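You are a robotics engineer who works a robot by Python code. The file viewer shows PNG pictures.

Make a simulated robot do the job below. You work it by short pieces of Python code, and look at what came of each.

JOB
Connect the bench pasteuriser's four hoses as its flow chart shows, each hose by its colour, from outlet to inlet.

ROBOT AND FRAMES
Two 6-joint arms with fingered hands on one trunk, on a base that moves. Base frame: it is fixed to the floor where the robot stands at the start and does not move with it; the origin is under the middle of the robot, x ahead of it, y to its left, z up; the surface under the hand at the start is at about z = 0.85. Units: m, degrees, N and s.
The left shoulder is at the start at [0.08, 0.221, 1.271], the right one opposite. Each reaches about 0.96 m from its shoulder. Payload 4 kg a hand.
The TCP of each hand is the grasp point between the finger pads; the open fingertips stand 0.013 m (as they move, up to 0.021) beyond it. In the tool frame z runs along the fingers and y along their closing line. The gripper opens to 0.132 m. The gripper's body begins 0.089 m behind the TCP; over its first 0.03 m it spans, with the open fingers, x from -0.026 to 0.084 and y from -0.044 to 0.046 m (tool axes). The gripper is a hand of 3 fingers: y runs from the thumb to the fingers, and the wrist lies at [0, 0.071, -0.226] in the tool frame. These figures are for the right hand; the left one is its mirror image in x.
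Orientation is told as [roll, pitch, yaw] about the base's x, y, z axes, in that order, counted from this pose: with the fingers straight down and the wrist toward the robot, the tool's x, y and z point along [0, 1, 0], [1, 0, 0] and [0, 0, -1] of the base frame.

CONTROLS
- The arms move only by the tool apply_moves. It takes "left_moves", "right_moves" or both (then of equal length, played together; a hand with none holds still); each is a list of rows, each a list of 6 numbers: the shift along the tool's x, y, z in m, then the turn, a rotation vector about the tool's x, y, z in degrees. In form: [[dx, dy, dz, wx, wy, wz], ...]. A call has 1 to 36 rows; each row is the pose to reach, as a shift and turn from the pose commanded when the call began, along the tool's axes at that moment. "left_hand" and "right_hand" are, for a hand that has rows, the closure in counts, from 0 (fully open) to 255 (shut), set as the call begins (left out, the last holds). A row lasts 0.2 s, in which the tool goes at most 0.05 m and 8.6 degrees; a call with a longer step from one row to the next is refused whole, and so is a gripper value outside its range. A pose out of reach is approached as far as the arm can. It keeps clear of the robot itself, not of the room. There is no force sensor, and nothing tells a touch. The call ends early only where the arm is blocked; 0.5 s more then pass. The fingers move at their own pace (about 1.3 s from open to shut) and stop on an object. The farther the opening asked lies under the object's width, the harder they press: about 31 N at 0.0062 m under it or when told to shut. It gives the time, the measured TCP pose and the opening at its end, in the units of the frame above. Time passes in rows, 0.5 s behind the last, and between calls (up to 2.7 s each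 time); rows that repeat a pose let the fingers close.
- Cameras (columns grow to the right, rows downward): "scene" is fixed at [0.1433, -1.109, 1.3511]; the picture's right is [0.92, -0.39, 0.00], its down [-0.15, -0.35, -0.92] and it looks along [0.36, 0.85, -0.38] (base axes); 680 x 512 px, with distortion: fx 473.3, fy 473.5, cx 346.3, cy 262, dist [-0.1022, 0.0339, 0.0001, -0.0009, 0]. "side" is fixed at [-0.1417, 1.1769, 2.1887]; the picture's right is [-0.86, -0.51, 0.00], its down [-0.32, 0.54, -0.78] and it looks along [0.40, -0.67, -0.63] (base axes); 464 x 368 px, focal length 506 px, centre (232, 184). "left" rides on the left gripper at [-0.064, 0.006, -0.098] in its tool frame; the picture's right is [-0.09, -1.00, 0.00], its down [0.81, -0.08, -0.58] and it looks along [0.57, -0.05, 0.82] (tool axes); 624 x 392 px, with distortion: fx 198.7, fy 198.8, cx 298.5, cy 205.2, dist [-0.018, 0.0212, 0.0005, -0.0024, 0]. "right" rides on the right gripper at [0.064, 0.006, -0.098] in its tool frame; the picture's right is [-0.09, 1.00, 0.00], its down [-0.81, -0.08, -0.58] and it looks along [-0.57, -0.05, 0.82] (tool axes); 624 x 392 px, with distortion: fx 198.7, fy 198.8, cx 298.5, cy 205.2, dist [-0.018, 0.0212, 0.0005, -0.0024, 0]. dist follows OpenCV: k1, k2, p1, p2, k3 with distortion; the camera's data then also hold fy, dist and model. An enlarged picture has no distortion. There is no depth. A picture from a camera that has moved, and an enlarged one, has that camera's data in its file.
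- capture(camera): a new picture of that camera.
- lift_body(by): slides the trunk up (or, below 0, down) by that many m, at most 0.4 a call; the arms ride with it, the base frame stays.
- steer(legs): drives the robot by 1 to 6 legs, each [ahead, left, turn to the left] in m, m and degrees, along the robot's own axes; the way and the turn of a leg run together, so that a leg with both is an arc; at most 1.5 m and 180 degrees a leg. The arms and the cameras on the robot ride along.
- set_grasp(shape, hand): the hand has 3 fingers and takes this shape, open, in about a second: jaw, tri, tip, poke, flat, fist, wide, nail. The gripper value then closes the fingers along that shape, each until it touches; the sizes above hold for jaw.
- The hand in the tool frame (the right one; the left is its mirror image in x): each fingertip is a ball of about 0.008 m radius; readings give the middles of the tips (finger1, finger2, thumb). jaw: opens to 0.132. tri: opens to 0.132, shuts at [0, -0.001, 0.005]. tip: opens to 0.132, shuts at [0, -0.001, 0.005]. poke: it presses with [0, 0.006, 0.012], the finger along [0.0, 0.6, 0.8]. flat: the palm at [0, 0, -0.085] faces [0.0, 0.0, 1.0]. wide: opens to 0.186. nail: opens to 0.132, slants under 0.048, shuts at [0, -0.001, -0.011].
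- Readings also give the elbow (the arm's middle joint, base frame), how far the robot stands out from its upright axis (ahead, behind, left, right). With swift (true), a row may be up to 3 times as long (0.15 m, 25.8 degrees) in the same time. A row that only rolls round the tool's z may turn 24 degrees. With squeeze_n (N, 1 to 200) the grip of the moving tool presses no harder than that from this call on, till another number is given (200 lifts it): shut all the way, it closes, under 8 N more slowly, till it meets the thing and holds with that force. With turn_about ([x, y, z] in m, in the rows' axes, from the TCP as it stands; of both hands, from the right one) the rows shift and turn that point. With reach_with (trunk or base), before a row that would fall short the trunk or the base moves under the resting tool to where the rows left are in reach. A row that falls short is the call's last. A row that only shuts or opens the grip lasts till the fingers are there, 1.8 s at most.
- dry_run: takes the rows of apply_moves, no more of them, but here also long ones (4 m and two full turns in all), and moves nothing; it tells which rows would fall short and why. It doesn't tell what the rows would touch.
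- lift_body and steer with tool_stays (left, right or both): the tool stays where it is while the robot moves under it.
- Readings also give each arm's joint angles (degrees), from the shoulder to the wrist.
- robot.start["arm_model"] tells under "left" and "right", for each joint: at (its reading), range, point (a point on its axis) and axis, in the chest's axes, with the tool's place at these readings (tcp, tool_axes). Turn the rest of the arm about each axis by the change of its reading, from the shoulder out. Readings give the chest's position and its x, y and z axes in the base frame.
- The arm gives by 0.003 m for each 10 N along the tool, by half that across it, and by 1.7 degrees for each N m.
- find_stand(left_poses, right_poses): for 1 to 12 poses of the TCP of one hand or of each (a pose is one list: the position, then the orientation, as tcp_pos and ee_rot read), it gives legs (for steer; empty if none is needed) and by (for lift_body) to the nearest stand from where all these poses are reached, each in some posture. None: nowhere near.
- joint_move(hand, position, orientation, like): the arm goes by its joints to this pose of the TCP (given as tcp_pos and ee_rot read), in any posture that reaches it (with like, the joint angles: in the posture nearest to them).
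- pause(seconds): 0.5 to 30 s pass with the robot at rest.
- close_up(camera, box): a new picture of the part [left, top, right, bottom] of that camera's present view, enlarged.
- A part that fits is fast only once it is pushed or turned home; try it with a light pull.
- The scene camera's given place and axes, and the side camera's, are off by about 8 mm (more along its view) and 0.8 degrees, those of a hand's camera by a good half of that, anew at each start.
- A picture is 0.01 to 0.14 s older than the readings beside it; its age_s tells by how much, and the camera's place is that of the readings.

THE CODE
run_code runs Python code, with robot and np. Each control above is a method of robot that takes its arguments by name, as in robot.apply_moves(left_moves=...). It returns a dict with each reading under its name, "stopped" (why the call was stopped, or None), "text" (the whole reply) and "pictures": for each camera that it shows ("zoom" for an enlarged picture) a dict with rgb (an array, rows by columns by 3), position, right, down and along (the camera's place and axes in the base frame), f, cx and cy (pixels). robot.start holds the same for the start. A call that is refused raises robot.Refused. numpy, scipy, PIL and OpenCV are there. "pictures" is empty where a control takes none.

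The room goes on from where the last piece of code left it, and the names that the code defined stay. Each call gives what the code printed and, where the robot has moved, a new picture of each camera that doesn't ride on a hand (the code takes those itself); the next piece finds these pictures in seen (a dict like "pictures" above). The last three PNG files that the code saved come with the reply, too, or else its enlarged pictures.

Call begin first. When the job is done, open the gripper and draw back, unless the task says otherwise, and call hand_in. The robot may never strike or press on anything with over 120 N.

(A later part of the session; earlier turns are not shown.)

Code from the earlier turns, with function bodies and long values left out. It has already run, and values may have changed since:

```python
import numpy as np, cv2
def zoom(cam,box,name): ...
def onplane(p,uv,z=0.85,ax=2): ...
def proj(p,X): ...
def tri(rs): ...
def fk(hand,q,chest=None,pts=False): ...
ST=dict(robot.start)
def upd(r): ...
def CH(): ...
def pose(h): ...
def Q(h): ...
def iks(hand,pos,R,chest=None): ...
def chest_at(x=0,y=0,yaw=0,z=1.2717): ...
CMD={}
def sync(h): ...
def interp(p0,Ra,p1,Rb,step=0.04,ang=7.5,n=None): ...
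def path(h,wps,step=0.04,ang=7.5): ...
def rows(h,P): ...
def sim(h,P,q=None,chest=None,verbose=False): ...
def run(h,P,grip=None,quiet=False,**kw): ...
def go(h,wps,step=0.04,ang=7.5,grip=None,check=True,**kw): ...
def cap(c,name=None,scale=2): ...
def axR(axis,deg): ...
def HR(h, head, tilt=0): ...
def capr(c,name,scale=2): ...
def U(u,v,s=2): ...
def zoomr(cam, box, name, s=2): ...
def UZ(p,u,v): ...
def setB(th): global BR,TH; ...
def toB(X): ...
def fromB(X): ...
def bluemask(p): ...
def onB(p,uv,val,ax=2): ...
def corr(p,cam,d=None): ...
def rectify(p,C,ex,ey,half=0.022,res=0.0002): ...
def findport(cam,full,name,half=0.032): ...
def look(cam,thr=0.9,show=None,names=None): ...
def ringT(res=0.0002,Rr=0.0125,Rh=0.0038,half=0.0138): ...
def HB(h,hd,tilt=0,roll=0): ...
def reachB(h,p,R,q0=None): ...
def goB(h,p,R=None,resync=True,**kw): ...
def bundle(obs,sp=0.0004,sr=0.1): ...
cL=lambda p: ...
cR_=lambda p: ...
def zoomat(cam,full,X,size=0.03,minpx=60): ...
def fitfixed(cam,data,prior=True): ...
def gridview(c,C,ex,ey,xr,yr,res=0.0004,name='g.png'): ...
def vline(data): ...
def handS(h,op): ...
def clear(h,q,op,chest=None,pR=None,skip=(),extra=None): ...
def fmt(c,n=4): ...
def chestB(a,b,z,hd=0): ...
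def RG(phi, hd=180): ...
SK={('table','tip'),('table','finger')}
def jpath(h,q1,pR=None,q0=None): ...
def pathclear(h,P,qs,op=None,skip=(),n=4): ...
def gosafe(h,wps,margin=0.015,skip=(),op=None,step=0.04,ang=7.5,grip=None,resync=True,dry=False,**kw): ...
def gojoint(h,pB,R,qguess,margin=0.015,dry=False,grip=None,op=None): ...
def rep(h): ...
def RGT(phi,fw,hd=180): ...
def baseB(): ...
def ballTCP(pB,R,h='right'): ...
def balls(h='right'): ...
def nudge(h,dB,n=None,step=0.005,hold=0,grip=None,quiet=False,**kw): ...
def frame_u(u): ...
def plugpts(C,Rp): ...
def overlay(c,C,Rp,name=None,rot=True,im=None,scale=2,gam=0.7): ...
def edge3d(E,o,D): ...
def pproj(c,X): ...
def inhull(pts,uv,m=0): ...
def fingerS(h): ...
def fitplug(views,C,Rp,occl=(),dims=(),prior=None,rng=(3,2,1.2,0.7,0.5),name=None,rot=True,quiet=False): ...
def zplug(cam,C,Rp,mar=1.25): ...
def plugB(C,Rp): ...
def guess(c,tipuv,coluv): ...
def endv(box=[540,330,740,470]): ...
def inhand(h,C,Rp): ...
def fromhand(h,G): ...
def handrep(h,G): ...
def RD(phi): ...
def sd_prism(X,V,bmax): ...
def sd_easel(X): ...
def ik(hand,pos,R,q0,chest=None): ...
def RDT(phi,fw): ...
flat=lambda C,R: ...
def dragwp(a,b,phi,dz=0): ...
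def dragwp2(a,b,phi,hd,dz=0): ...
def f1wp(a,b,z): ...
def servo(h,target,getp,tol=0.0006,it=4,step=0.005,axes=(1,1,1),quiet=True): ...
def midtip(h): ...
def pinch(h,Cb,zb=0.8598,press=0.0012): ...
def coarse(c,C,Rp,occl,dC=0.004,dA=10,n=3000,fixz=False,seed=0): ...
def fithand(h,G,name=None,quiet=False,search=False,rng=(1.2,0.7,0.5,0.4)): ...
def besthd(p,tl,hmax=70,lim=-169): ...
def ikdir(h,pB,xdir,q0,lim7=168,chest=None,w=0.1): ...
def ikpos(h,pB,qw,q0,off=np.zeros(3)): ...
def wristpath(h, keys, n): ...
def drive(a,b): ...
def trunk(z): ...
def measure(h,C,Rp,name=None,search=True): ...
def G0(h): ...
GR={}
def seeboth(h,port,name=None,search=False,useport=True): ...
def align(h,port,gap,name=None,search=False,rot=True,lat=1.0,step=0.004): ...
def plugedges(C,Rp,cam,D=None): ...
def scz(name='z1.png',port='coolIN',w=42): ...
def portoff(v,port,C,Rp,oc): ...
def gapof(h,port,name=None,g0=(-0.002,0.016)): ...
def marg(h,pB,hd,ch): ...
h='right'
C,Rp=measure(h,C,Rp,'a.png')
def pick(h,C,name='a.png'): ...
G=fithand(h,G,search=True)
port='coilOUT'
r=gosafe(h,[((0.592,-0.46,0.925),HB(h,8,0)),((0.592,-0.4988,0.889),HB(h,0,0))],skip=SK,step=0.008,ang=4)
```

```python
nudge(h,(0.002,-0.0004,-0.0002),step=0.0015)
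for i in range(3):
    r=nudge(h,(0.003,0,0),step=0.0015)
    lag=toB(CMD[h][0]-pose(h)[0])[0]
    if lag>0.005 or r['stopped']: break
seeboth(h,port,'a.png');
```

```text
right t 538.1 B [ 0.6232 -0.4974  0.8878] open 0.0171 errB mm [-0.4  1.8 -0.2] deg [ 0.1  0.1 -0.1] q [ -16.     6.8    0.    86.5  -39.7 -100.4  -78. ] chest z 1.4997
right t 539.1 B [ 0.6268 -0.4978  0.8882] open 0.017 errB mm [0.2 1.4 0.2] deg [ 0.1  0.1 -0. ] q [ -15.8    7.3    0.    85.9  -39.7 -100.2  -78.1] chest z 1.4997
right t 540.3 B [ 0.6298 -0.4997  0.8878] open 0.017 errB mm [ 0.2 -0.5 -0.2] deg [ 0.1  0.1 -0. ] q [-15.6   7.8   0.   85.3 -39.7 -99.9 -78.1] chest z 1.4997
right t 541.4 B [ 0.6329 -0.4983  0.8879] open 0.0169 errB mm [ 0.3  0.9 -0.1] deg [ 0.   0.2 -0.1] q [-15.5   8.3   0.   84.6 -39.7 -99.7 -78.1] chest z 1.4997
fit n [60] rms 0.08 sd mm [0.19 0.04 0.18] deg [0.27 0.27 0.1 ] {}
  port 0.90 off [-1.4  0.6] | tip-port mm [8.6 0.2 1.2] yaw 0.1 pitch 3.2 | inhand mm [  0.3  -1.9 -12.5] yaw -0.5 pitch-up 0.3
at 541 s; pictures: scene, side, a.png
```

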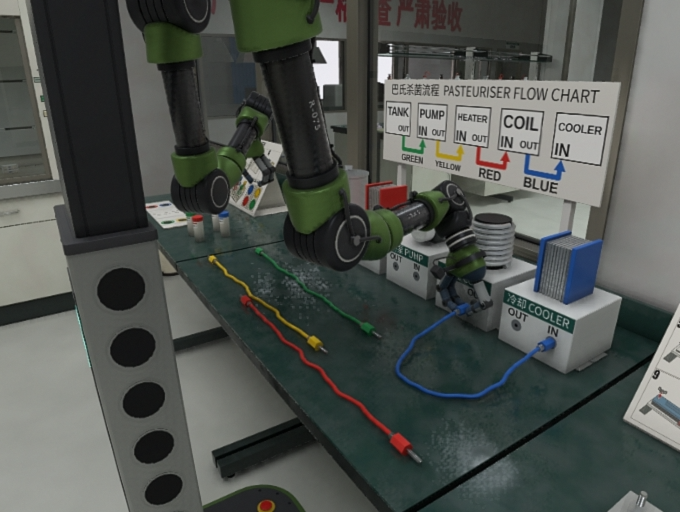

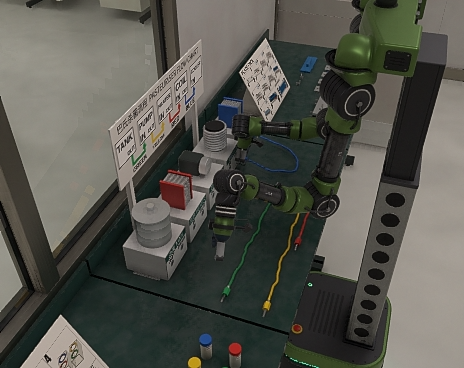

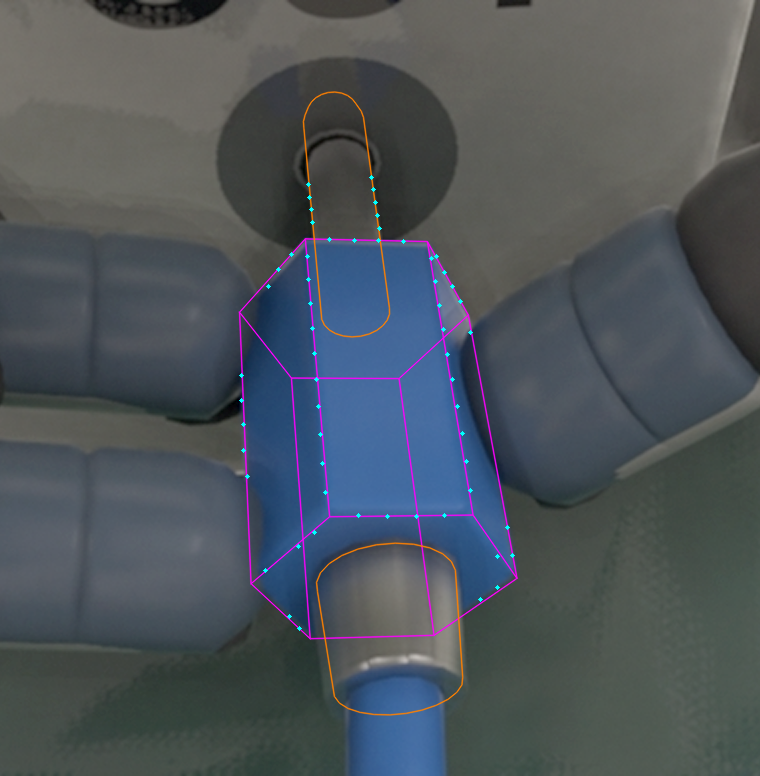

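```python
nudge(h,(0.001,0,0.0012),step=0.0015)
def feed(h,aend=0.641,maxlag=0.005):
    for i in range(8):
        a=toB(pose(h)[0])[0]
        if a>aend: break
        r=nudge(h,(min(0.003,aend+0.0012-a),0,0),step=0.0015)
        lag=toB(CMD[h][0]-pose(h)[0])[0]
        if lag>maxlag or r['stopped']: print('LAG',lag); return False
    return True
feed(h); seeboth(h,port,'a.png');
```

```text
right t 542.0 B [ 0.633  -0.4978  0.8885] open 0.0167 errB mm [-0.6  1.4 -0.7] deg [ 0.2  0.1 -0.1] q [-15.4   8.3   0.   84.8 -39.7 -99.8 -78.2] chest z 1.4997
right t 542.9 B [ 0.635  -0.4977  0.8891] open 0.0167 errB mm [-1.6  1.4 -0.1] deg [ 0.   0.3 -0.3] q [-15.4   8.7   0.   84.2 -39.7 -99.7 -78.2] chest z 1.4997
right t 543.8 B [ 0.6384 -0.4985  0.8899] open 0.0166 errB mm [-1.2  0.6  0.7] deg [ 0.   0.3 -0.3] q [-15.3   9.2   0.   83.7 -39.7 -99.7 -78.2] chest z 1.4997
right t 544.8 B [ 0.6421 -0.4981  0.8899] open 0.0166 errB mm [-0.5  1.1  0.7] deg [ 0.   0.3 -0.3] q [-15.2   9.6   0.   83.2 -39.7 -99.5 -78.3] chest z 1.4997
fit n [49] rms 0.104 sd mm [0.17 0.05 0.18] deg [0.35 0.33 0.22] {}
  port 0.91 off [ 0.8 -0.6] | tip-port mm [14.8  0.1 11.1] yaw 0.4 pitch 6.9 | inhand mm [  2.9  -0.1 -16.6] yaw 0.0 pitch-up 4.1
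at 545 s; pictures: scene, side, a.png
```

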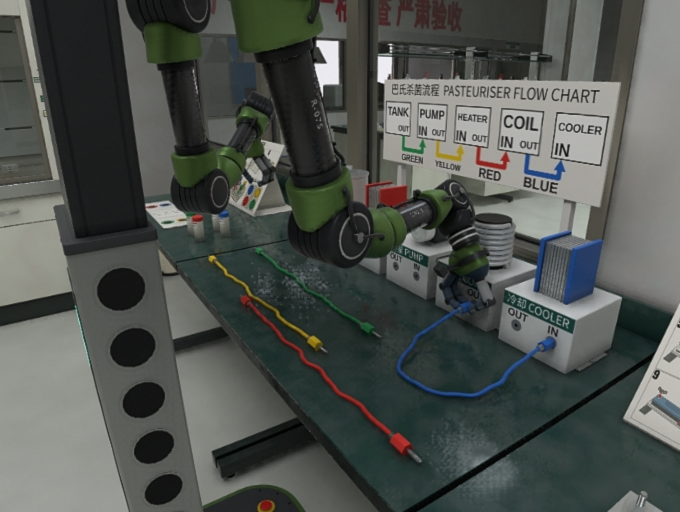

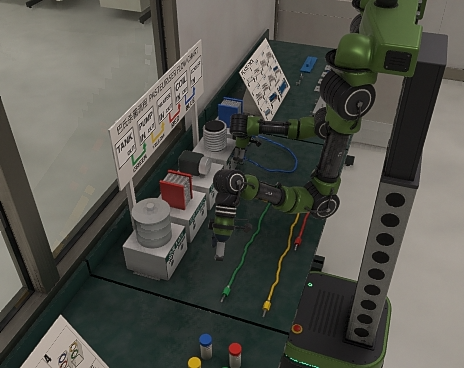

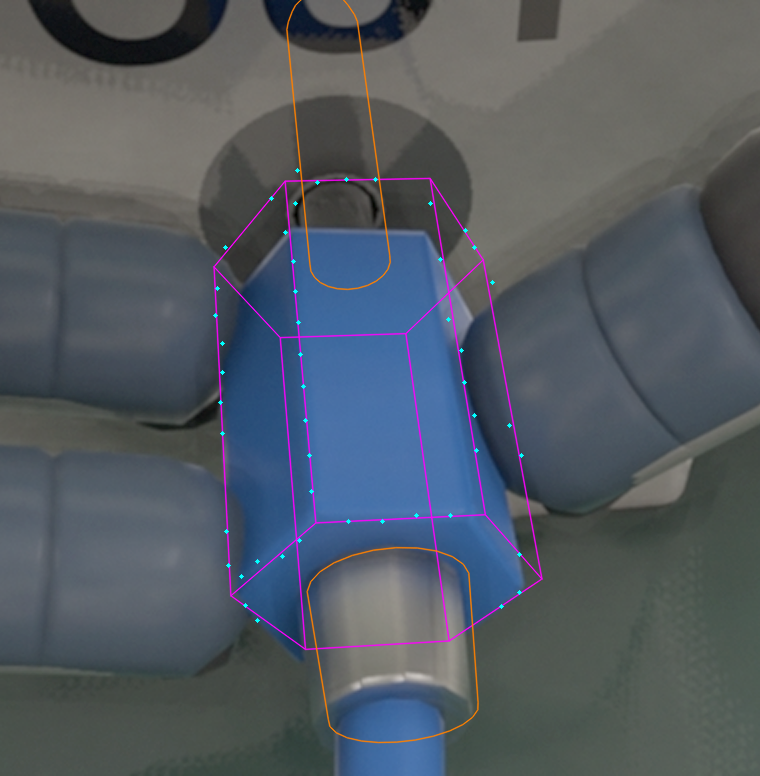

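```python
nudge(h,(0,0,0),grip=196,hold=2); nudge(h,(-0.011,0,0),step=0.004)
g,C,Rp=gapof(h,port,'a.png'); print(toB(C)); scz('b.png',port);
```

```text
right t 546.3 B [ 0.6424 -0.4976  0.8897] open 0.0296 errB mm [-0.1  1.5  0.5] deg [ 0.   0.3 -0.2] q [-15.1   9.7   0.   83.2 -39.7 -99.5 -78.3] chest z 1.4997
right t 547.4 B [ 0.6322 -0.4981  0.8893] open 0.0296 errB mm [0.6 1.  0.1] deg [ 0.1  0.1 -0.2] q [-15.5   8.    0.   85.1 -39.7 -99.9 -78.2] chest z 1.4997
  coilOUT: gap 12.8 mm roll 6 score 1.98 | ring 0.89 off [-0.4  0.4]
[ 0.6395 -0.4989  0.9014]
at 547 s; pictures: scene, side, a.png, b.png
```

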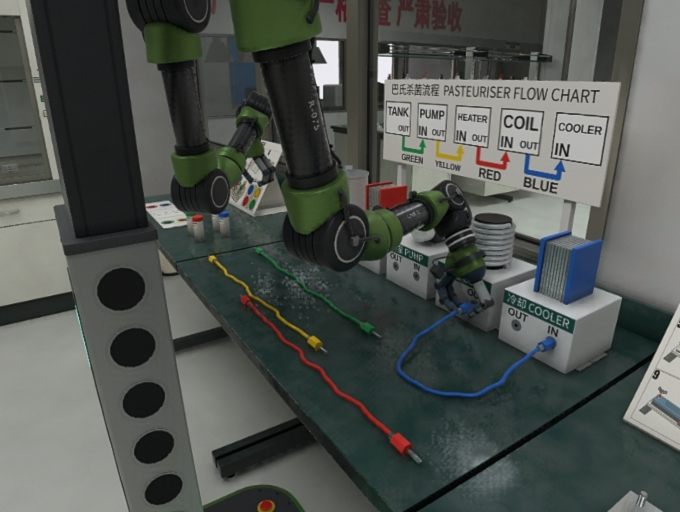

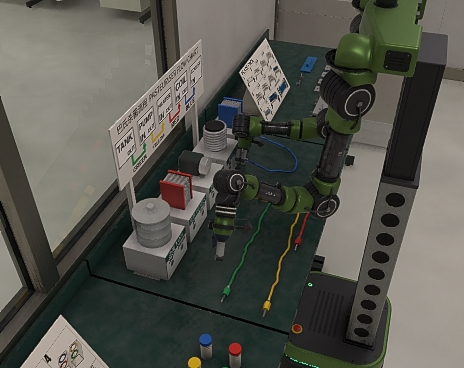

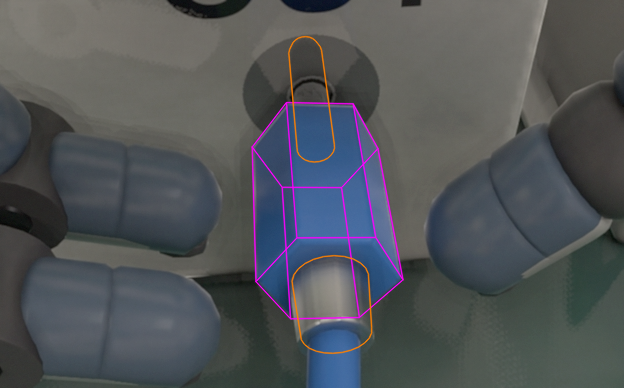

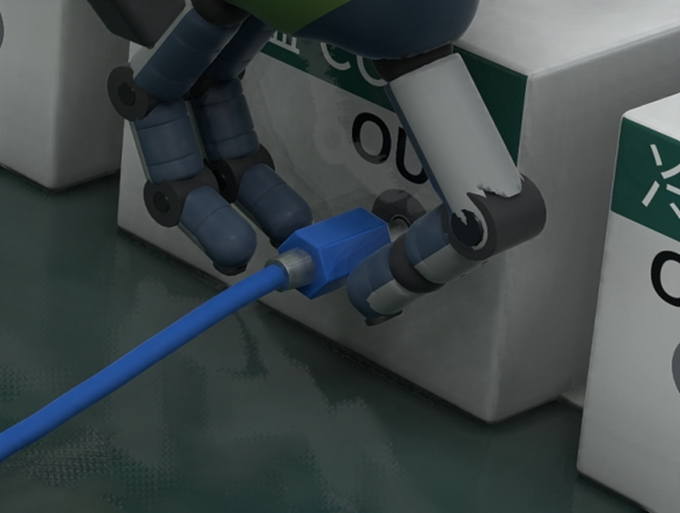

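```python
def regrip(h,C):
    Cb=toB(C); sync(h); e=servo(h,(Cb[0]-0.0095,Cb[1],0.9008),lambda:midtip(h),tol=0.0007,it=2)
    nudge(h,(0,0,0),grip=255,squeeze_n=20,hold=2,quiet=True); print('regrip',np.round(e*1000,1),ST[h+'_opening'],balls(h)); sync(h)
def pushhome(h,g,maxlag=0.0065):
    a0=toB(pose(h)[0])[0]
    for i in range(14):
        a=toB(pose(h)[0])[0]; left=g-(a-a0)
        r=nudge(h,(0.0025 if left>0.004 else 0.0015,0,0),step=0.0015,quiet=True)
        a=toB(pose(h)[0])[0]; lag=toB(CMD[h][0])[0]-a
        print('  a %.4f left %.1f lag %.1f open %.4f'%(a,(g-(a-a0))*1000,lag*1000,ST[h+'_opening']),np.round(toB(pose(h)[0]-CMD[h][0])[1:]*1000,1))
        if r['stopped'] or lag>maxlag or g-(a-a0)<-0.003: break
regrip(h,C); pushhome(h,g); g,C,Rp=gapof(h,port,'a.png'); scz('b.png',port);
```

```text
regrip [ 0.4 -0.6 -0.7] 0.0137 [[ 0.6172 -0.4874  0.9006]
 [ 0.6417 -0.4816  0.9022]
 [ 0.6294 -0.513   0.9025]]
  a 0.6315 left 11.4 lag 1.1 open 0.0127 [-0.9  0.3]
  a 0.6315 left 11.4 lag 3.6 open 0.0127 [0.4 0.5]
  a 0.6334 left 9.5 lag 4.3 open 0.0127 [-0.2  0.9]
  a 0.6339 left 9.0 lag 6.3 open 0.0127 [-0.1  0.4]
  a 0.6393 left 3.6 lag 3.4 open 0.0127 [-0.6  1.8]
  a 0.6406 left 2.3 lag 3.6 open 0.0127 [-1.2  0.3]
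  a 0.6410 left 1.9 lag 4.6 open 0.0131 [-1.1  0.6]
  a 0.6421 left 0.8 lag 5.0 open 0.0129 [-1.2  0.9]
  a 0.6444 left -1.5 lag 4.3 open 0.0132 [0.7 0.5]
  a 0.6446 left -1.7 lag 5.6 open 0.0122 [0.7 0.8]
  a 0.6449 left -2.0 lag 6.7 open 0.0128 [0.8 1. ]
  coilOUT: gap 0.0 mm roll 6 score 1.75 | ring 0.89 off [ 0.  -0.2]
at 559 s; pictures: scene, side, a.png, b.png
```

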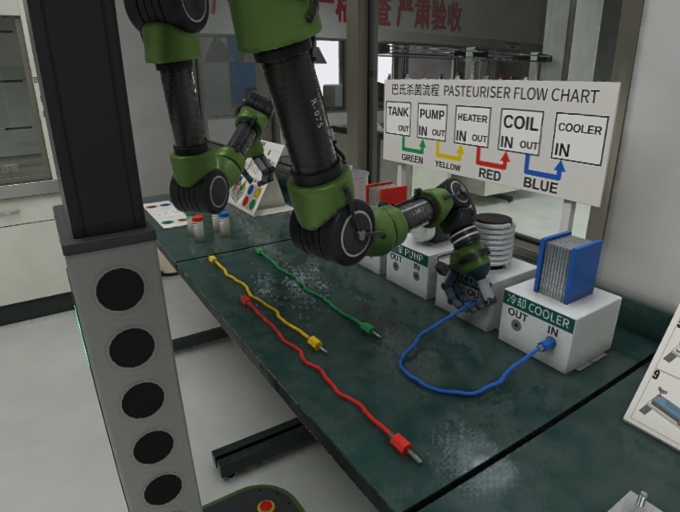

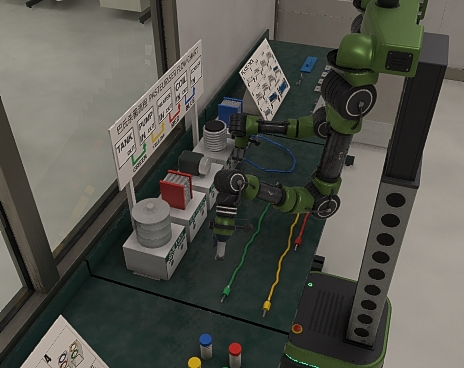

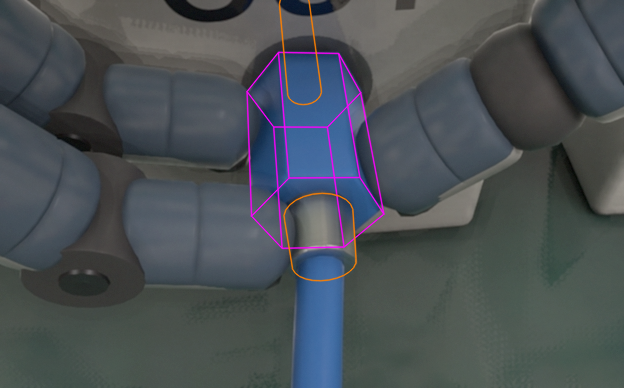

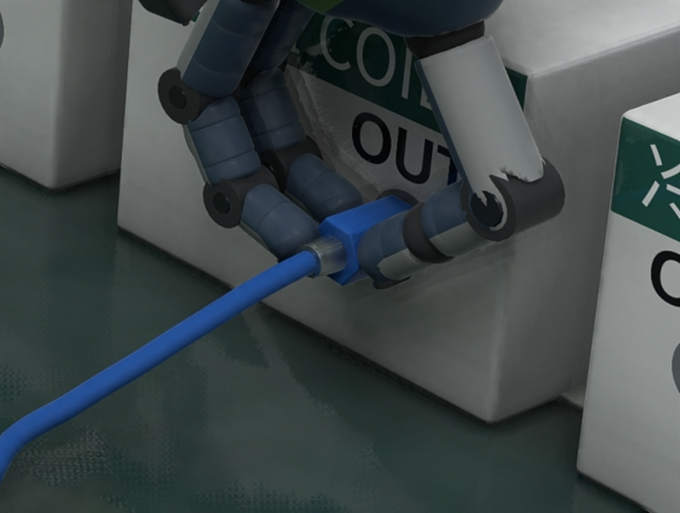

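```python
def finish(h,port,name='a.png'):
    lag=toB(CMD[h][0]-pose(h)[0])[0]
    nudge(h,(-lag-0.002,0,0),step=0.002); g,_,_=gapof(h,port,g0=(-0.003,0.008))
    nudge(h,(0.007,0,0),step=0.002); nudge(h,(-0.004,0,0),step=0.002,quiet=True)
    nudge(h,(0,0,0),grip=182,hold=2,quiet=True); nudge(h,(-0.02,0,0),step=0.005)
    return gapof(h,port,name,g0=(-0.004,0.008))
finish(h,port); scz('b.png',port);
```

```text
right t 559.8 B [ 0.6442 -0.497   0.8921] open 0.0128 errB mm [1.3 0.2 2.4] deg [-0.2 -0.2  0.2] q [-15.2  10.    0.   83.1 -39.8 -99.6 -78.3] chest z 1.5008
  coilOUT: gap 0.3 mm roll 6 score 1.81 | ring 0.90 off [ 0.4 -0.2]
right t 560.9 B [ 0.6448 -0.4962  0.8924] open 0.0128 errB mm [-5.1  1.   2.7] deg [-0.1 -0.   0.3] q [-15.1  10.6   0.   82.2 -39.7 -99.6 -78.5] chest z 1.5005
right t 564.8 B [ 0.6265 -0.4955  0.8908] open 0.0388 errB mm [0.6 1.7 1.1] deg [-0.1 -0.2  0.1] q [ -15.9    7.4    0.    86.1  -39.7 -100.5  -78.1] chest z 1.5007
  coilOUT: gap -0.7 mm roll 6 score 1.81 | ring 0.82 off [ 0.6 -1.2]
at 565 s; pictures: scene, side, a.png, b.png
```

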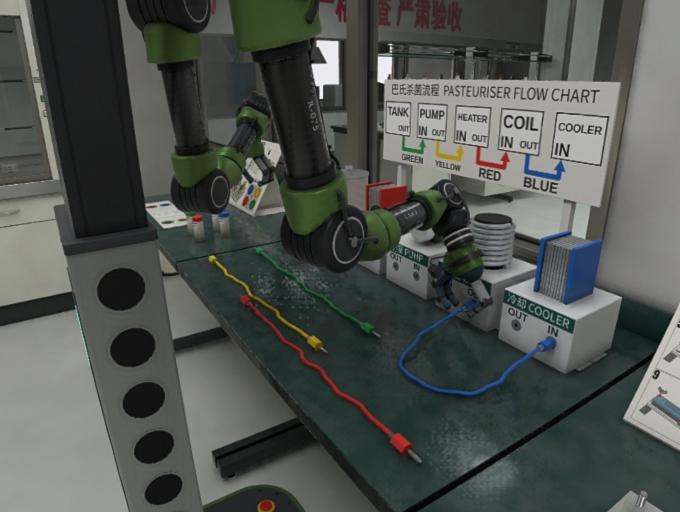

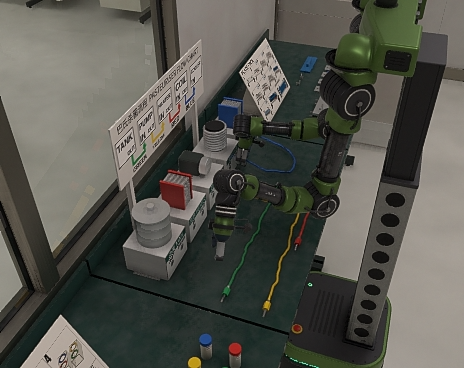

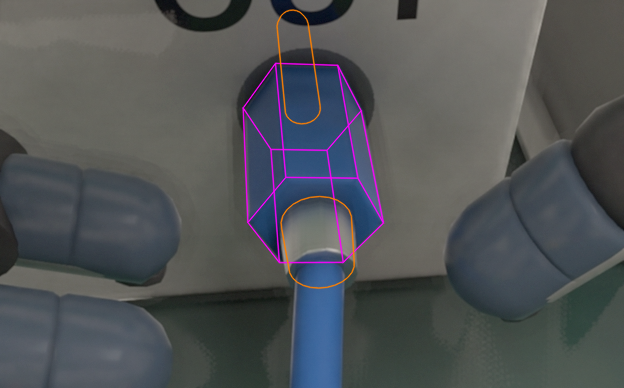

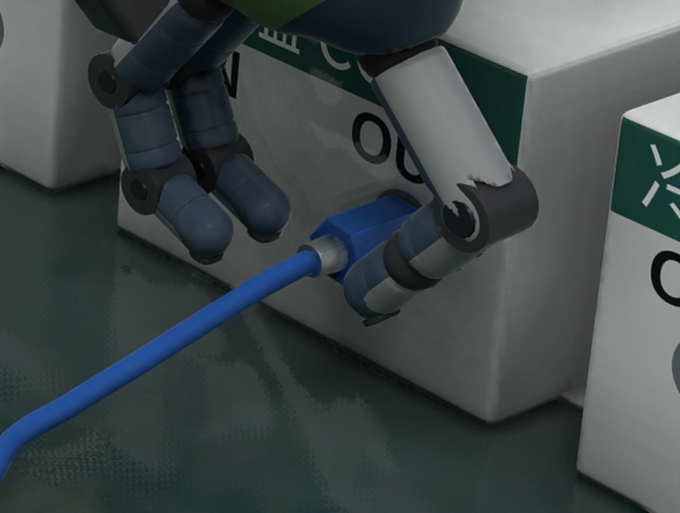

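```python
r=gosafe(h,[((0.62,-0.496,0.94),None),((0.47,-0.50,1.04),HB(h,20,5))],skip=SK,margin=0.005); assert r and not r['stopped']
for st in [(-0.04,0.2),(-0.04,0.3),(-0.04,0.38),(-0.04,0.46)]:
    print(st,[(z,int(marg('right',(0.469,0.19,0.85),90,chestB(*st,z))[0]),int(marg('right',(0.645,0.1506,0.889),0,chestB(*st,z))[0])) for z in(1.3,1.35,1.4,1.45,1.5,1.55)])
scz('a.png','coilOUT',60);
```

```text
plan right 7 rows ik 0.0 jump 9 end [ -25.  -16.    0.  135.  -44. -112. -103.] coil/finger:22 coil/tip:22 cooler/finger:39 coilT/flange:42
right t 567.5 B [ 0.4687 -0.5038  1.0388] open 0.0388 errB mm [-1.3 -3.8 -1.2] deg [-0.3 -0.  -0. ] q [ -24.7  -16.5    0.   135.7  -44.2 -111.3 -102.9] chest z 1.4994
(-0.04, 0.2) [(1.3, 18, 2), (1.35, 21, 8), (1.4, 24, 6), (1.45, 27, -99), (1.5, 31, -99), (1.55, 36, -99)]
(-0.04, 0.3) [(1.3, 6, 3), (1.35, 8, 9), (1.4, 10, 15), (1.45, 12, 10), (1.5, 14, -99), (1.55, 18, -99)]
(-0.04, 0.38) [(1.3, -99, 6), (1.35, -99, 12), (1.4, -99, 18), (1.45, -99, 18), (1.5, -99, -4), (1.55, 0, -99)]
(-0.04, 0.46) [(1.3, -99, 11), (1.35, -99, 16), (1.4, -99, 22), (1.45, -99, 20), (1.5, -99, 0), (1.55, -99, -99)]
at 567 s; pictures: scene, side, a.png
```

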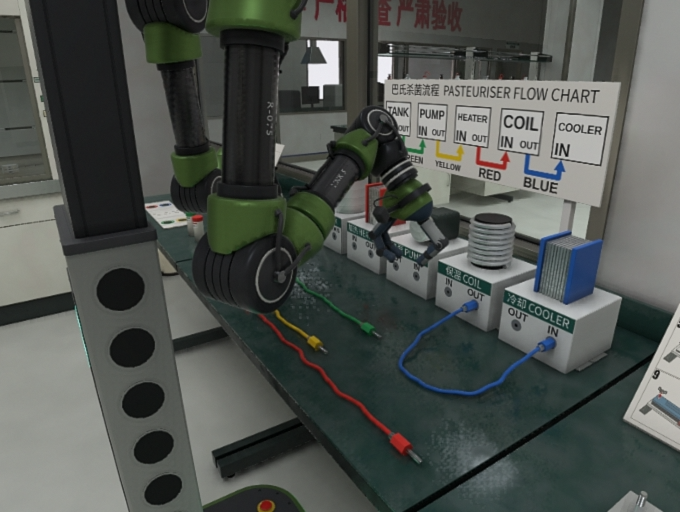

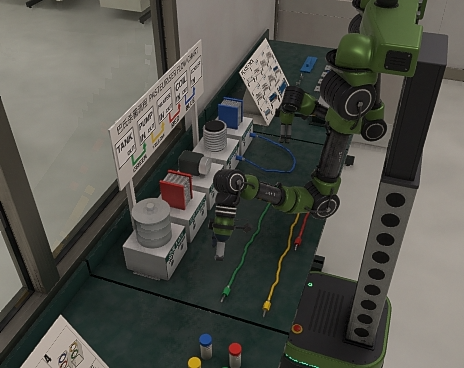

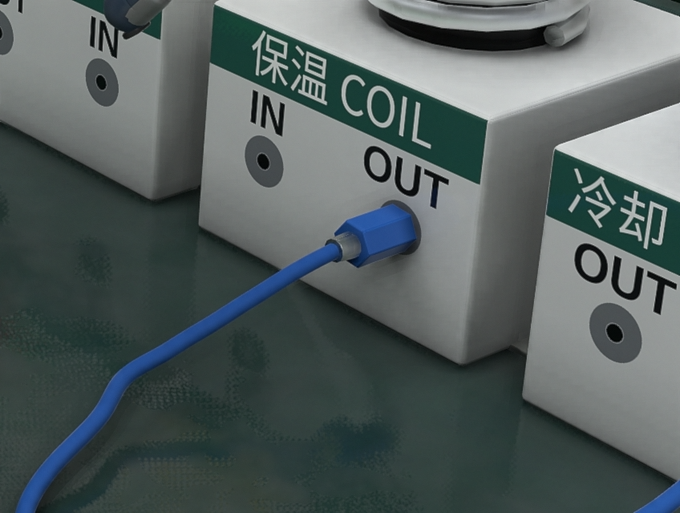

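```python
r=gosafe('left',[((0.52,0.0,1.2),HB('left',10,30))]); assert r and not r['stopped']
print(ST['left_elbow'] if 'left_elbow' in ST else [k for k in ST])
drive(-0.045,-0.325); drive(-0.045,0.28); rep('left'); rep('right')
```

```text
plan left 7 rows ik 0.0222 jump 8 end [   2.   -0.    0.  147.  -52. -115. -108.] tankT/tip:152 tankT/finger:153 tank/tip:184 tank/finger:186
NOT RUN
Traceback (most recent call last):
  File "code134", line 1, in <module>
    r=gosafe('left',[((0.52,0.0,1.2),HB('left',10,30))]); assert r and not r['stopped']
                                                                 ^^^^^^^^^^^^^^^^^^^^^^
AssertionError
at 567 s; pictures: none, as the robot has not moved
```

```python
r=gosafe('left',[((0.56,0.03,1.17),HB('left',10,30))]); assert r and not r['stopped']
print([ (k,toB(np.array(ST[k]))) for k in ST if 'elbow' in k])
drive(-0.045,-0.325); drive(-0.045,0.28); rep('left'); rep('right')
```

```text
plan left 6 rows ik 0.0 jump 6 end [   9.   -2.    0.  143.  -42. -106. -104.] tankT/tip:115 tankT/finger:119 heaterT/tip:152 heaterT/finger:155
left t 569.8 B [0.5574 0.0283 1.1718] open 0.037 errB mm [-2.6 -1.7  1.8] deg [-0.   0.2 -0. ] q [   9.6   -2.6    0.   144.1  -42.  -106.3 -104.3] chest z 1.4994
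[('left_elbow', array([ 0.2198, -0.1048,  1.1228])), ('right_elbow', array([ 0.136 , -0.577 ,  1.1295]))]
drive None (array([-0.0475, -0.3292]), 0.40000000000000036)
drive None (array([-0.0452,  0.2732]), -0.1999999999999993)
left t 576.0 B [0.3977 0.6255 1.1718] open 0.037 errB mm [0. 0. 0.] deg [0. 0. 0.] q [   9.7   -2.6    0.   144.1  -42.  -106.3 -104.4] chest z 1.5007
right t 576.0 B [0.3052 0.0923 1.0379] open 0.0388 errB mm [0. 0. 0.] deg [0. 0. 0.] q [ -24.6  -16.7    0.   135.8  -44.  -111.  -102.6] chest z 1.5007
at 576 s; pictures: scene, side
```

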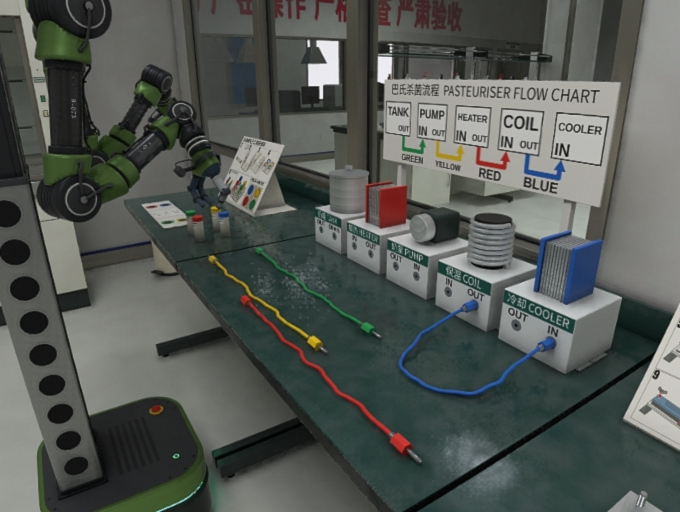

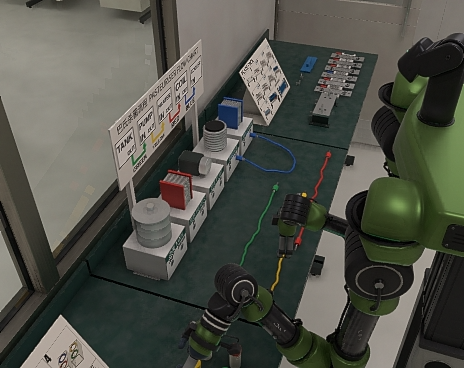

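```python
h='right'
r=gosafe(h,[((0.44,0.16,0.97),HB(h,70,2)),((0.469,0.185,0.915),HB(h,90,2))],skip=SK,grip=187); assert r and not r['stopped']
pR=capr(h,'b.png')
```

```text
plan right 10 rows ik 0.0 jump 7 end [ -19.    0.    0.   98.  -12.  -60. -158.] tank/finger:136 table/palm:148 tankT/finger:150 table/cam:151
right t 578.6 B [0.4712 0.1849 0.9158] open 0.0351 errB mm [ 2.2 -0.1  0.8] deg [ 0.2 -0.   0. ] q [ -19.2   -0.1    0.    99.1  -12.2  -60.6 -157.6] chest z 1.5008
at 579 s; pictures: scene, side, b.png
```

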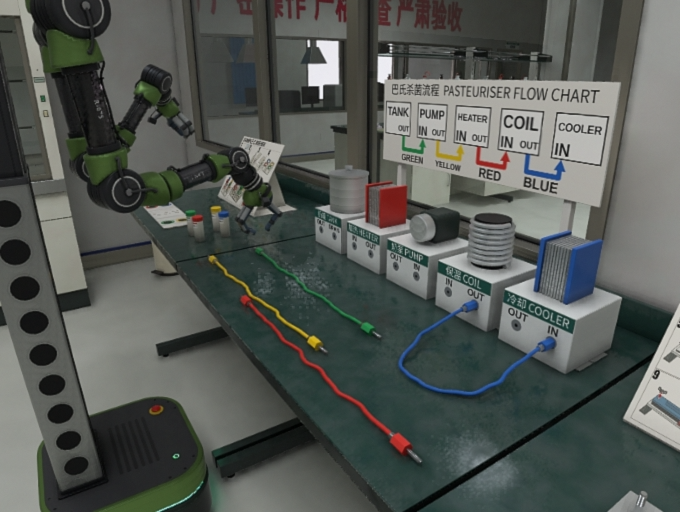

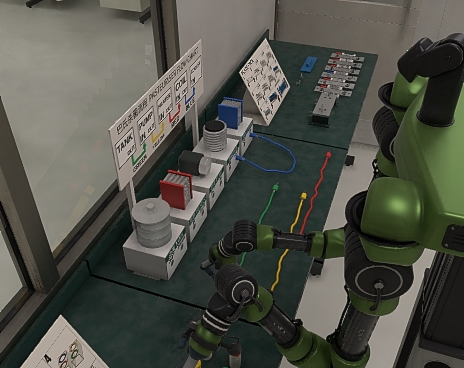

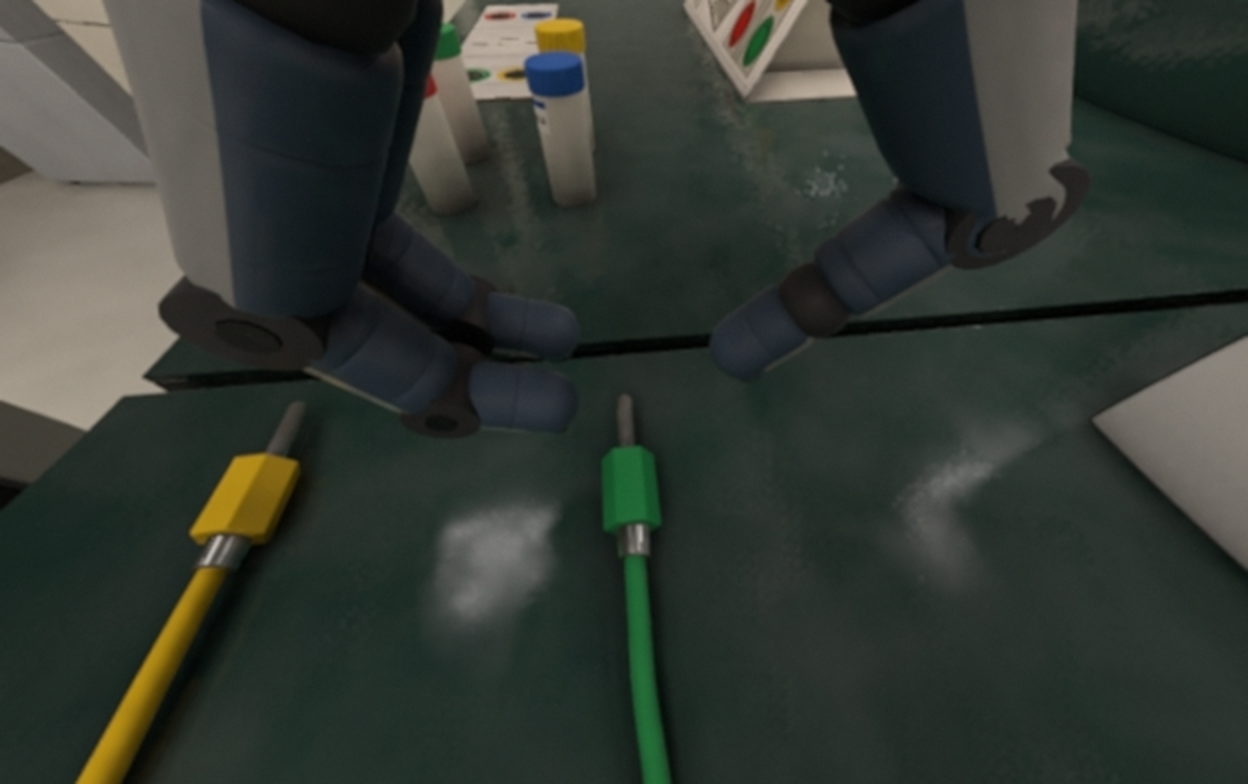

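```python
c=corr(pR,h)
Cy,Ry=guess(c,U(299,405),U(214,563)); print(plugB(Cy,Ry))
C,Rp=guess(c,U(625,397),U(635,553)); print(plugB(C,Rp))
C,Rp=measure(h,C,Rp)
def hover(h,C,Rp,name=None,z=0.89):
    Cb=toB(C); u=toB(Rp[:,0]); hd=np.degrees(np.arctan2(u[1],u[0]))
    r=gosafe(h,[((Cb[0],Cb[1],z),HB(h,hd,2))],skip=SK,grip=187); assert r and not r['stopped']
    return measure(h,C,Rp,name)
C,Rp=hover(h,C,Rp,'b.png')
G=pick(h,C)
```

```text
C [0.3183 0.1884 0.859 ] head 90.9 pitch 0.0 roll 0.0
C [0.4635 0.1768 0.859 ] head 89.4 pitch 0.0 roll 0.0
fit n [99] rms 0.095 sd mm [0.03 0.08 0.17] deg [0.31 0.18 0.07] {}
C [0.4628 0.1761 0.8594] head 89.6 pitch 1.1 roll 0.8
plan right 1 rows ik 0.0 jump 4 end [ -18.   -1.    0.   96.  -13.  -56. -157.] table/palm:123 table/cam:126 tank/finger:142 tank/palm:159
right t 579.8 B [0.4617 0.1756 0.8894] open 0.0351 errB mm [-1.1 -0.5 -0.6] deg [ 0.2 -0.1  0.3] q [ -18.4   -1.8    0.    96.7  -12.2  -56.4 -157.4] chest z 1.5008
fit n [98] rms 0.1 sd mm [0.02 0.11 0.18] deg [0.27 0.16 0.07] {}
C [0.462  0.1756 0.8596] head 89.6 pitch 0.9 roll 0.3
down [0.8583 0.8594 0.861 ] [0.0002 0.0004 0.0004]
shut 0.0195 [0.8591 0.8594 0.8607]
right t 586.7 B [0.4608 0.1768 0.8662] open 0.0174 errB mm [-0.4  1.7  0.6] deg [-0.4  0.2 -0.5] q [ -18.7   -1.5    0.    92.5  -13.7  -53.  -155.5] chest z 1.4999
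fit n [78] rms 0.078 sd mm [0.03 0.2  0.2 ] deg [0.29 0.16 0.07] {}
C [0.4622 0.1746 0.8792] head 89.0 pitch 1.7 roll 5.7 inhand mm [  1.7  -1.4 -13.1] yaw -0.4 pitch-up -0.1
at 587 s; pictures: scene, side, b.png, a.png
```

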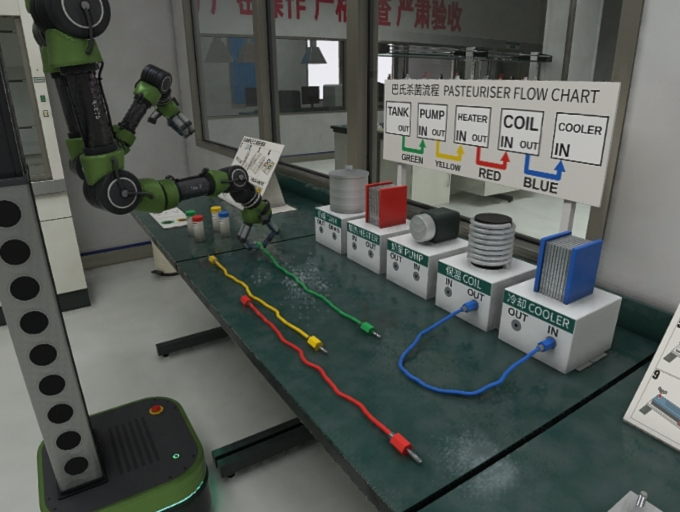

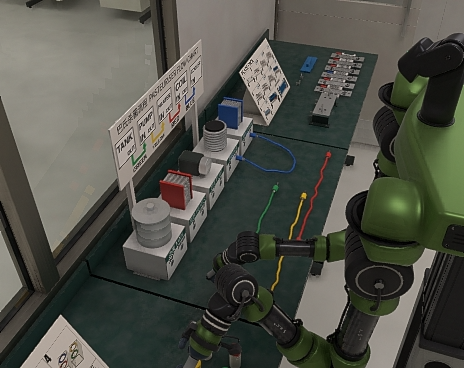

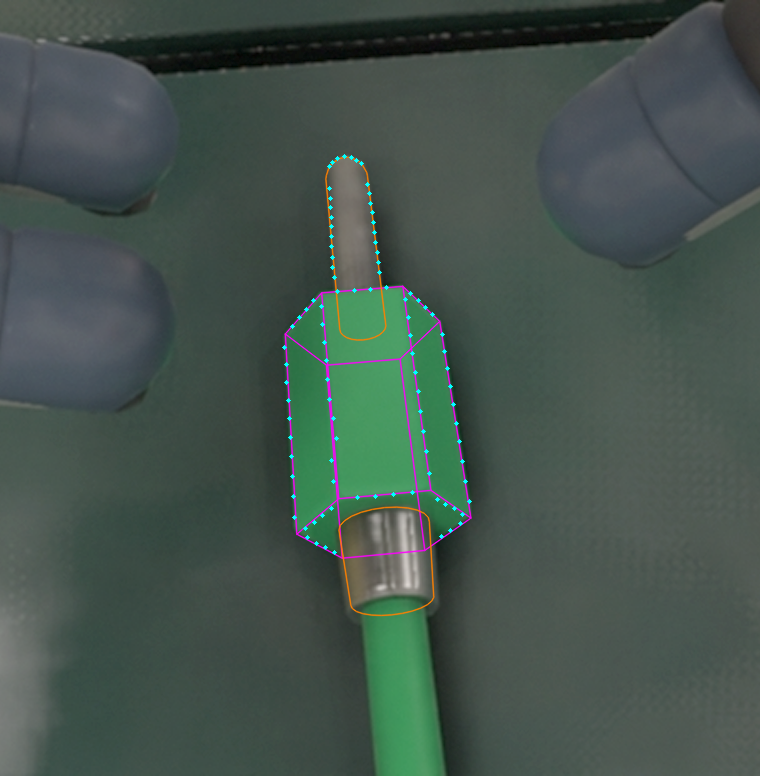

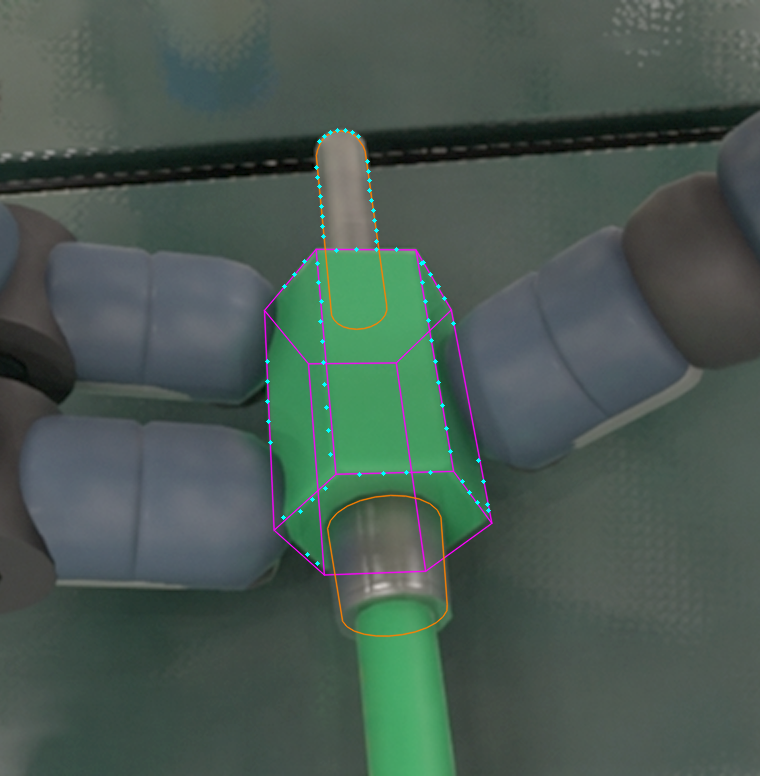

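```python
port='tankOUT'
r=gosafe(h,[((0.47,0.17,0.90),HB(h,80,0)),((0.52,0.155,0.91),HB(h,35,0))],skip=SK,step=0.008,ang=4); assert r and not r['stopped']
r=upd(robot.lift_body(by=1.40-ST['chest position'][2],tool_stays='right')); print(r['stopped']); sync('left'); rep(h); sync(h)
r=gosafe(h,[((0.56,0.1506,0.895),HB(h,5,0)),((0.592,0.1506,0.889),HB(h,0,0))],skip=SK,step=0.008,ang=4); assert r and not r['stopped']
GR[h]=fithand(h,G,search=True); sync(h); seeboth(h,port,'a.png'); capr(h,'b.png');
```

```text
plan right 17 rows ik 0.0 jump 4 end [ -20.   14.    0.   81.  -39.  -84. -104.] table/palm:106 tank/finger:108 table/cam:110 tank/palm:116
right t 590.6 B [0.5204 0.1541 0.9101] open 0.0173 errB mm [ 0.4 -0.9  0.1] deg [ 0.3 -0.1  0.2] q [ -20.    13.2    0.    82.   -38.4  -84.1 -104.8] chest z 1.4998
None
right t 592.7 B [0.5209 0.1544 0.9102] open 0.0172 errB mm [ 0.9 -0.6  0.2] deg [ 0.3 -0.2  0.2] q [ -20.    15.2    0.    95.7  -38.5  -96.5 -114.5] chest z 1.402
plan right 13 rows ik 0.0 jump 3 end [ -17.   33.    0.   64.  -40. -107.  -81.] tankT/wrist:49 tank/palm:51 tank/finger:52 tankT/flange:54
right t 595.8 B [0.5912 0.1516 0.8885] open 0.0167 errB mm [-0.8  1.  -0.5] deg [-0.1 -0.   0.3] q [ -17.3   32.3    0.    65.7  -40.1 -107.   -81.8] chest z 1.402
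fit n [77] rms 0.081 sd mm [0.22 0.03 0.23] deg [0.25 0.17 0.08] {}
C [0.5902 0.1505 0.9028] head 0.0 pitch -0.6 roll 7.5 inhand mm [  1.   -1.2 -14.3] yaw -0.3 pitch-up -0.6
fit n [78] rms 0.091 sd mm [0.23 0.03 0.23] deg [0.25 0.17 0.08] {}
  port 0.92 off [0.2 0. ] | tip-port mm [-32.7  -0.3   0.9] yaw 0.1 pitch -0.6 | inhand mm [  0.5  -1.2 -13.8] yaw -0.2 pitch-up -0.6
at 596 s; pictures: scene, side, a.png, b.png
```

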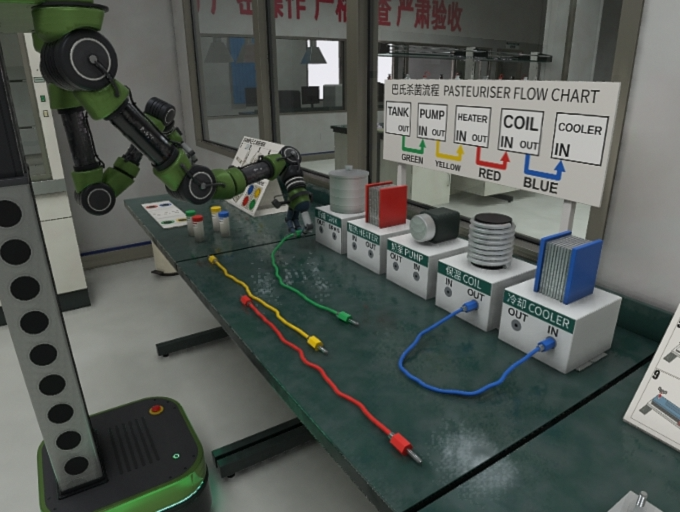

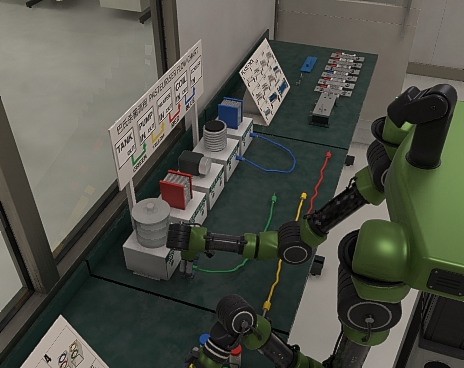

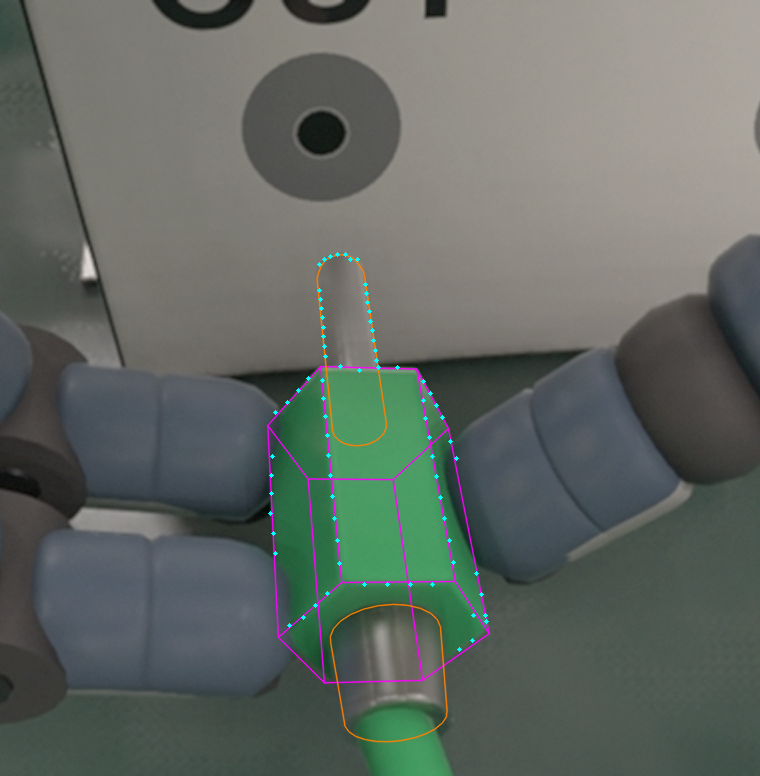

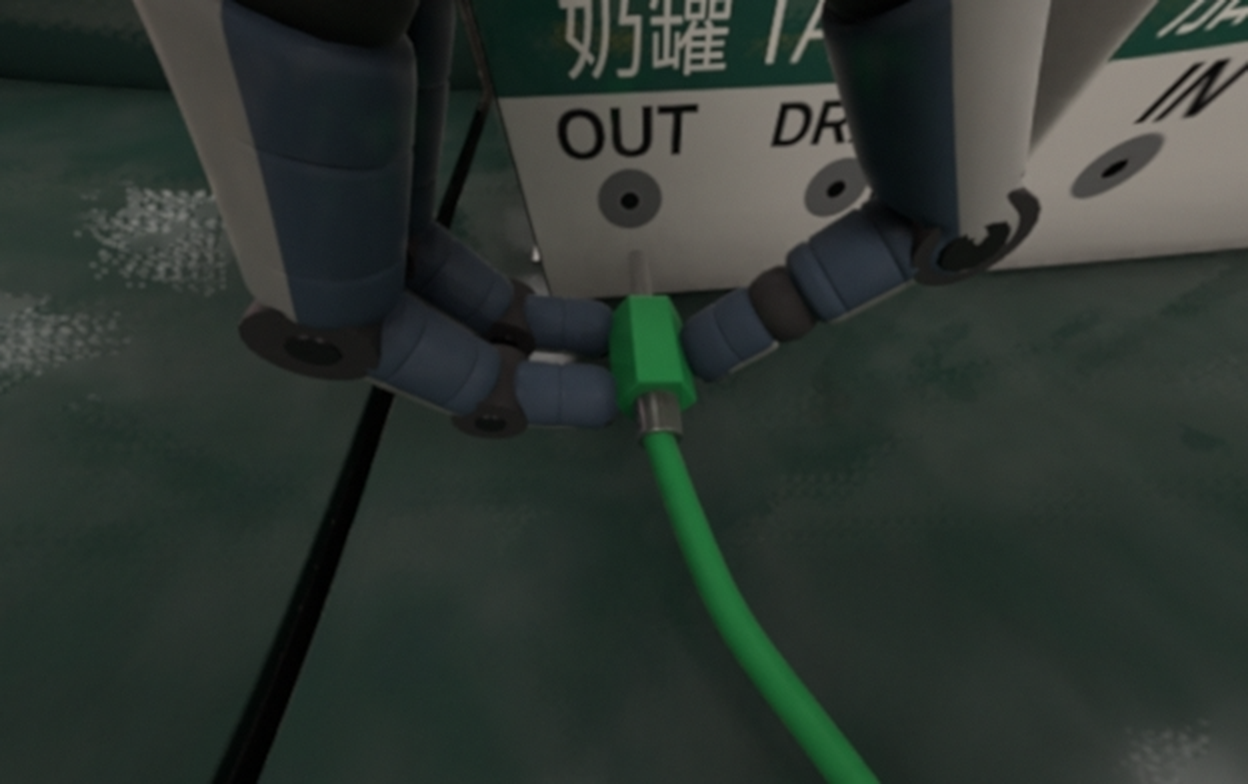

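```python
align(h,port,0.014); align(h,port,0.006,lat=0.7); align(h,port,0.004,lat=0.5); seeboth(h,port,'a.png'); rep(h)
zoom('side',[110,180,230,290],'b.png'); zoom('scene',[260,135,400,255],'c.png'); print(fmt(clear(h,Q(h),0.017,pR=pose(h))[:6]))
```

```text
fit n [78] rms 0.094 sd mm [0.21 0.03 0.21] deg [0.25 0.17 0.08] {}
  port 0.92 off [0.2 0. ] | tip-port mm [-32.3  -0.3   0.5] yaw 0.1 pitch -0.5 | inhand mm [ -0.   -1.3 -13.4] yaw -0.2 pitch-up -0.5
fit n [79] rms 0.099 sd mm [0.23 0.03 0.24] deg [0.25 0.17 0.09] {}
  port 0.90 off [ 1.2 -1. ] | tip-port mm [-13.8  -1.2   0.1] yaw 0.3 pitch 1.5 | inhand mm [  0.1  -0.5 -11.8] yaw 0.5 pitch-up 1.0
fit n [66] rms 0.08 sd mm [0.24 0.03 0.26] deg [0.28 0.18 0.1 ] {}
  port 0.89 off [1.  0.6] | tip-port mm [-4.8  0.9  1.8] yaw 0.9 pitch 3.5 | inhand mm [ -1.1  -0.7 -12.2] yaw 1.1 pitch-up 4.3
fit n [65] rms 0.088 sd mm [0.23 0.03 0.29] deg [0.26 0.18 0.11] {}
  port 0.90 off [0.6 0.4] | tip-port mm [-5.8 -0.   1.7] yaw -0.3 pitch -0.5 | inhand mm [  0.2  -0.1 -12.5] yaw 1.0 pitch-up 4.1
right t 604.9 B [0.6169 0.1515 0.8911] open 0.0158 errB mm [-0.3 -1.8  0.6] deg [ 0.   0.2 -0.3] q [ -16.1   41.6    0.    49.7  -38.3 -105.4  -79.9] chest z 1.402
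tankT/wrist:14 tankT/flange:14 tank/finger:21 tank/palm:22
at 608 s; pictures: scene, side, a.png, b.png, c.png
```

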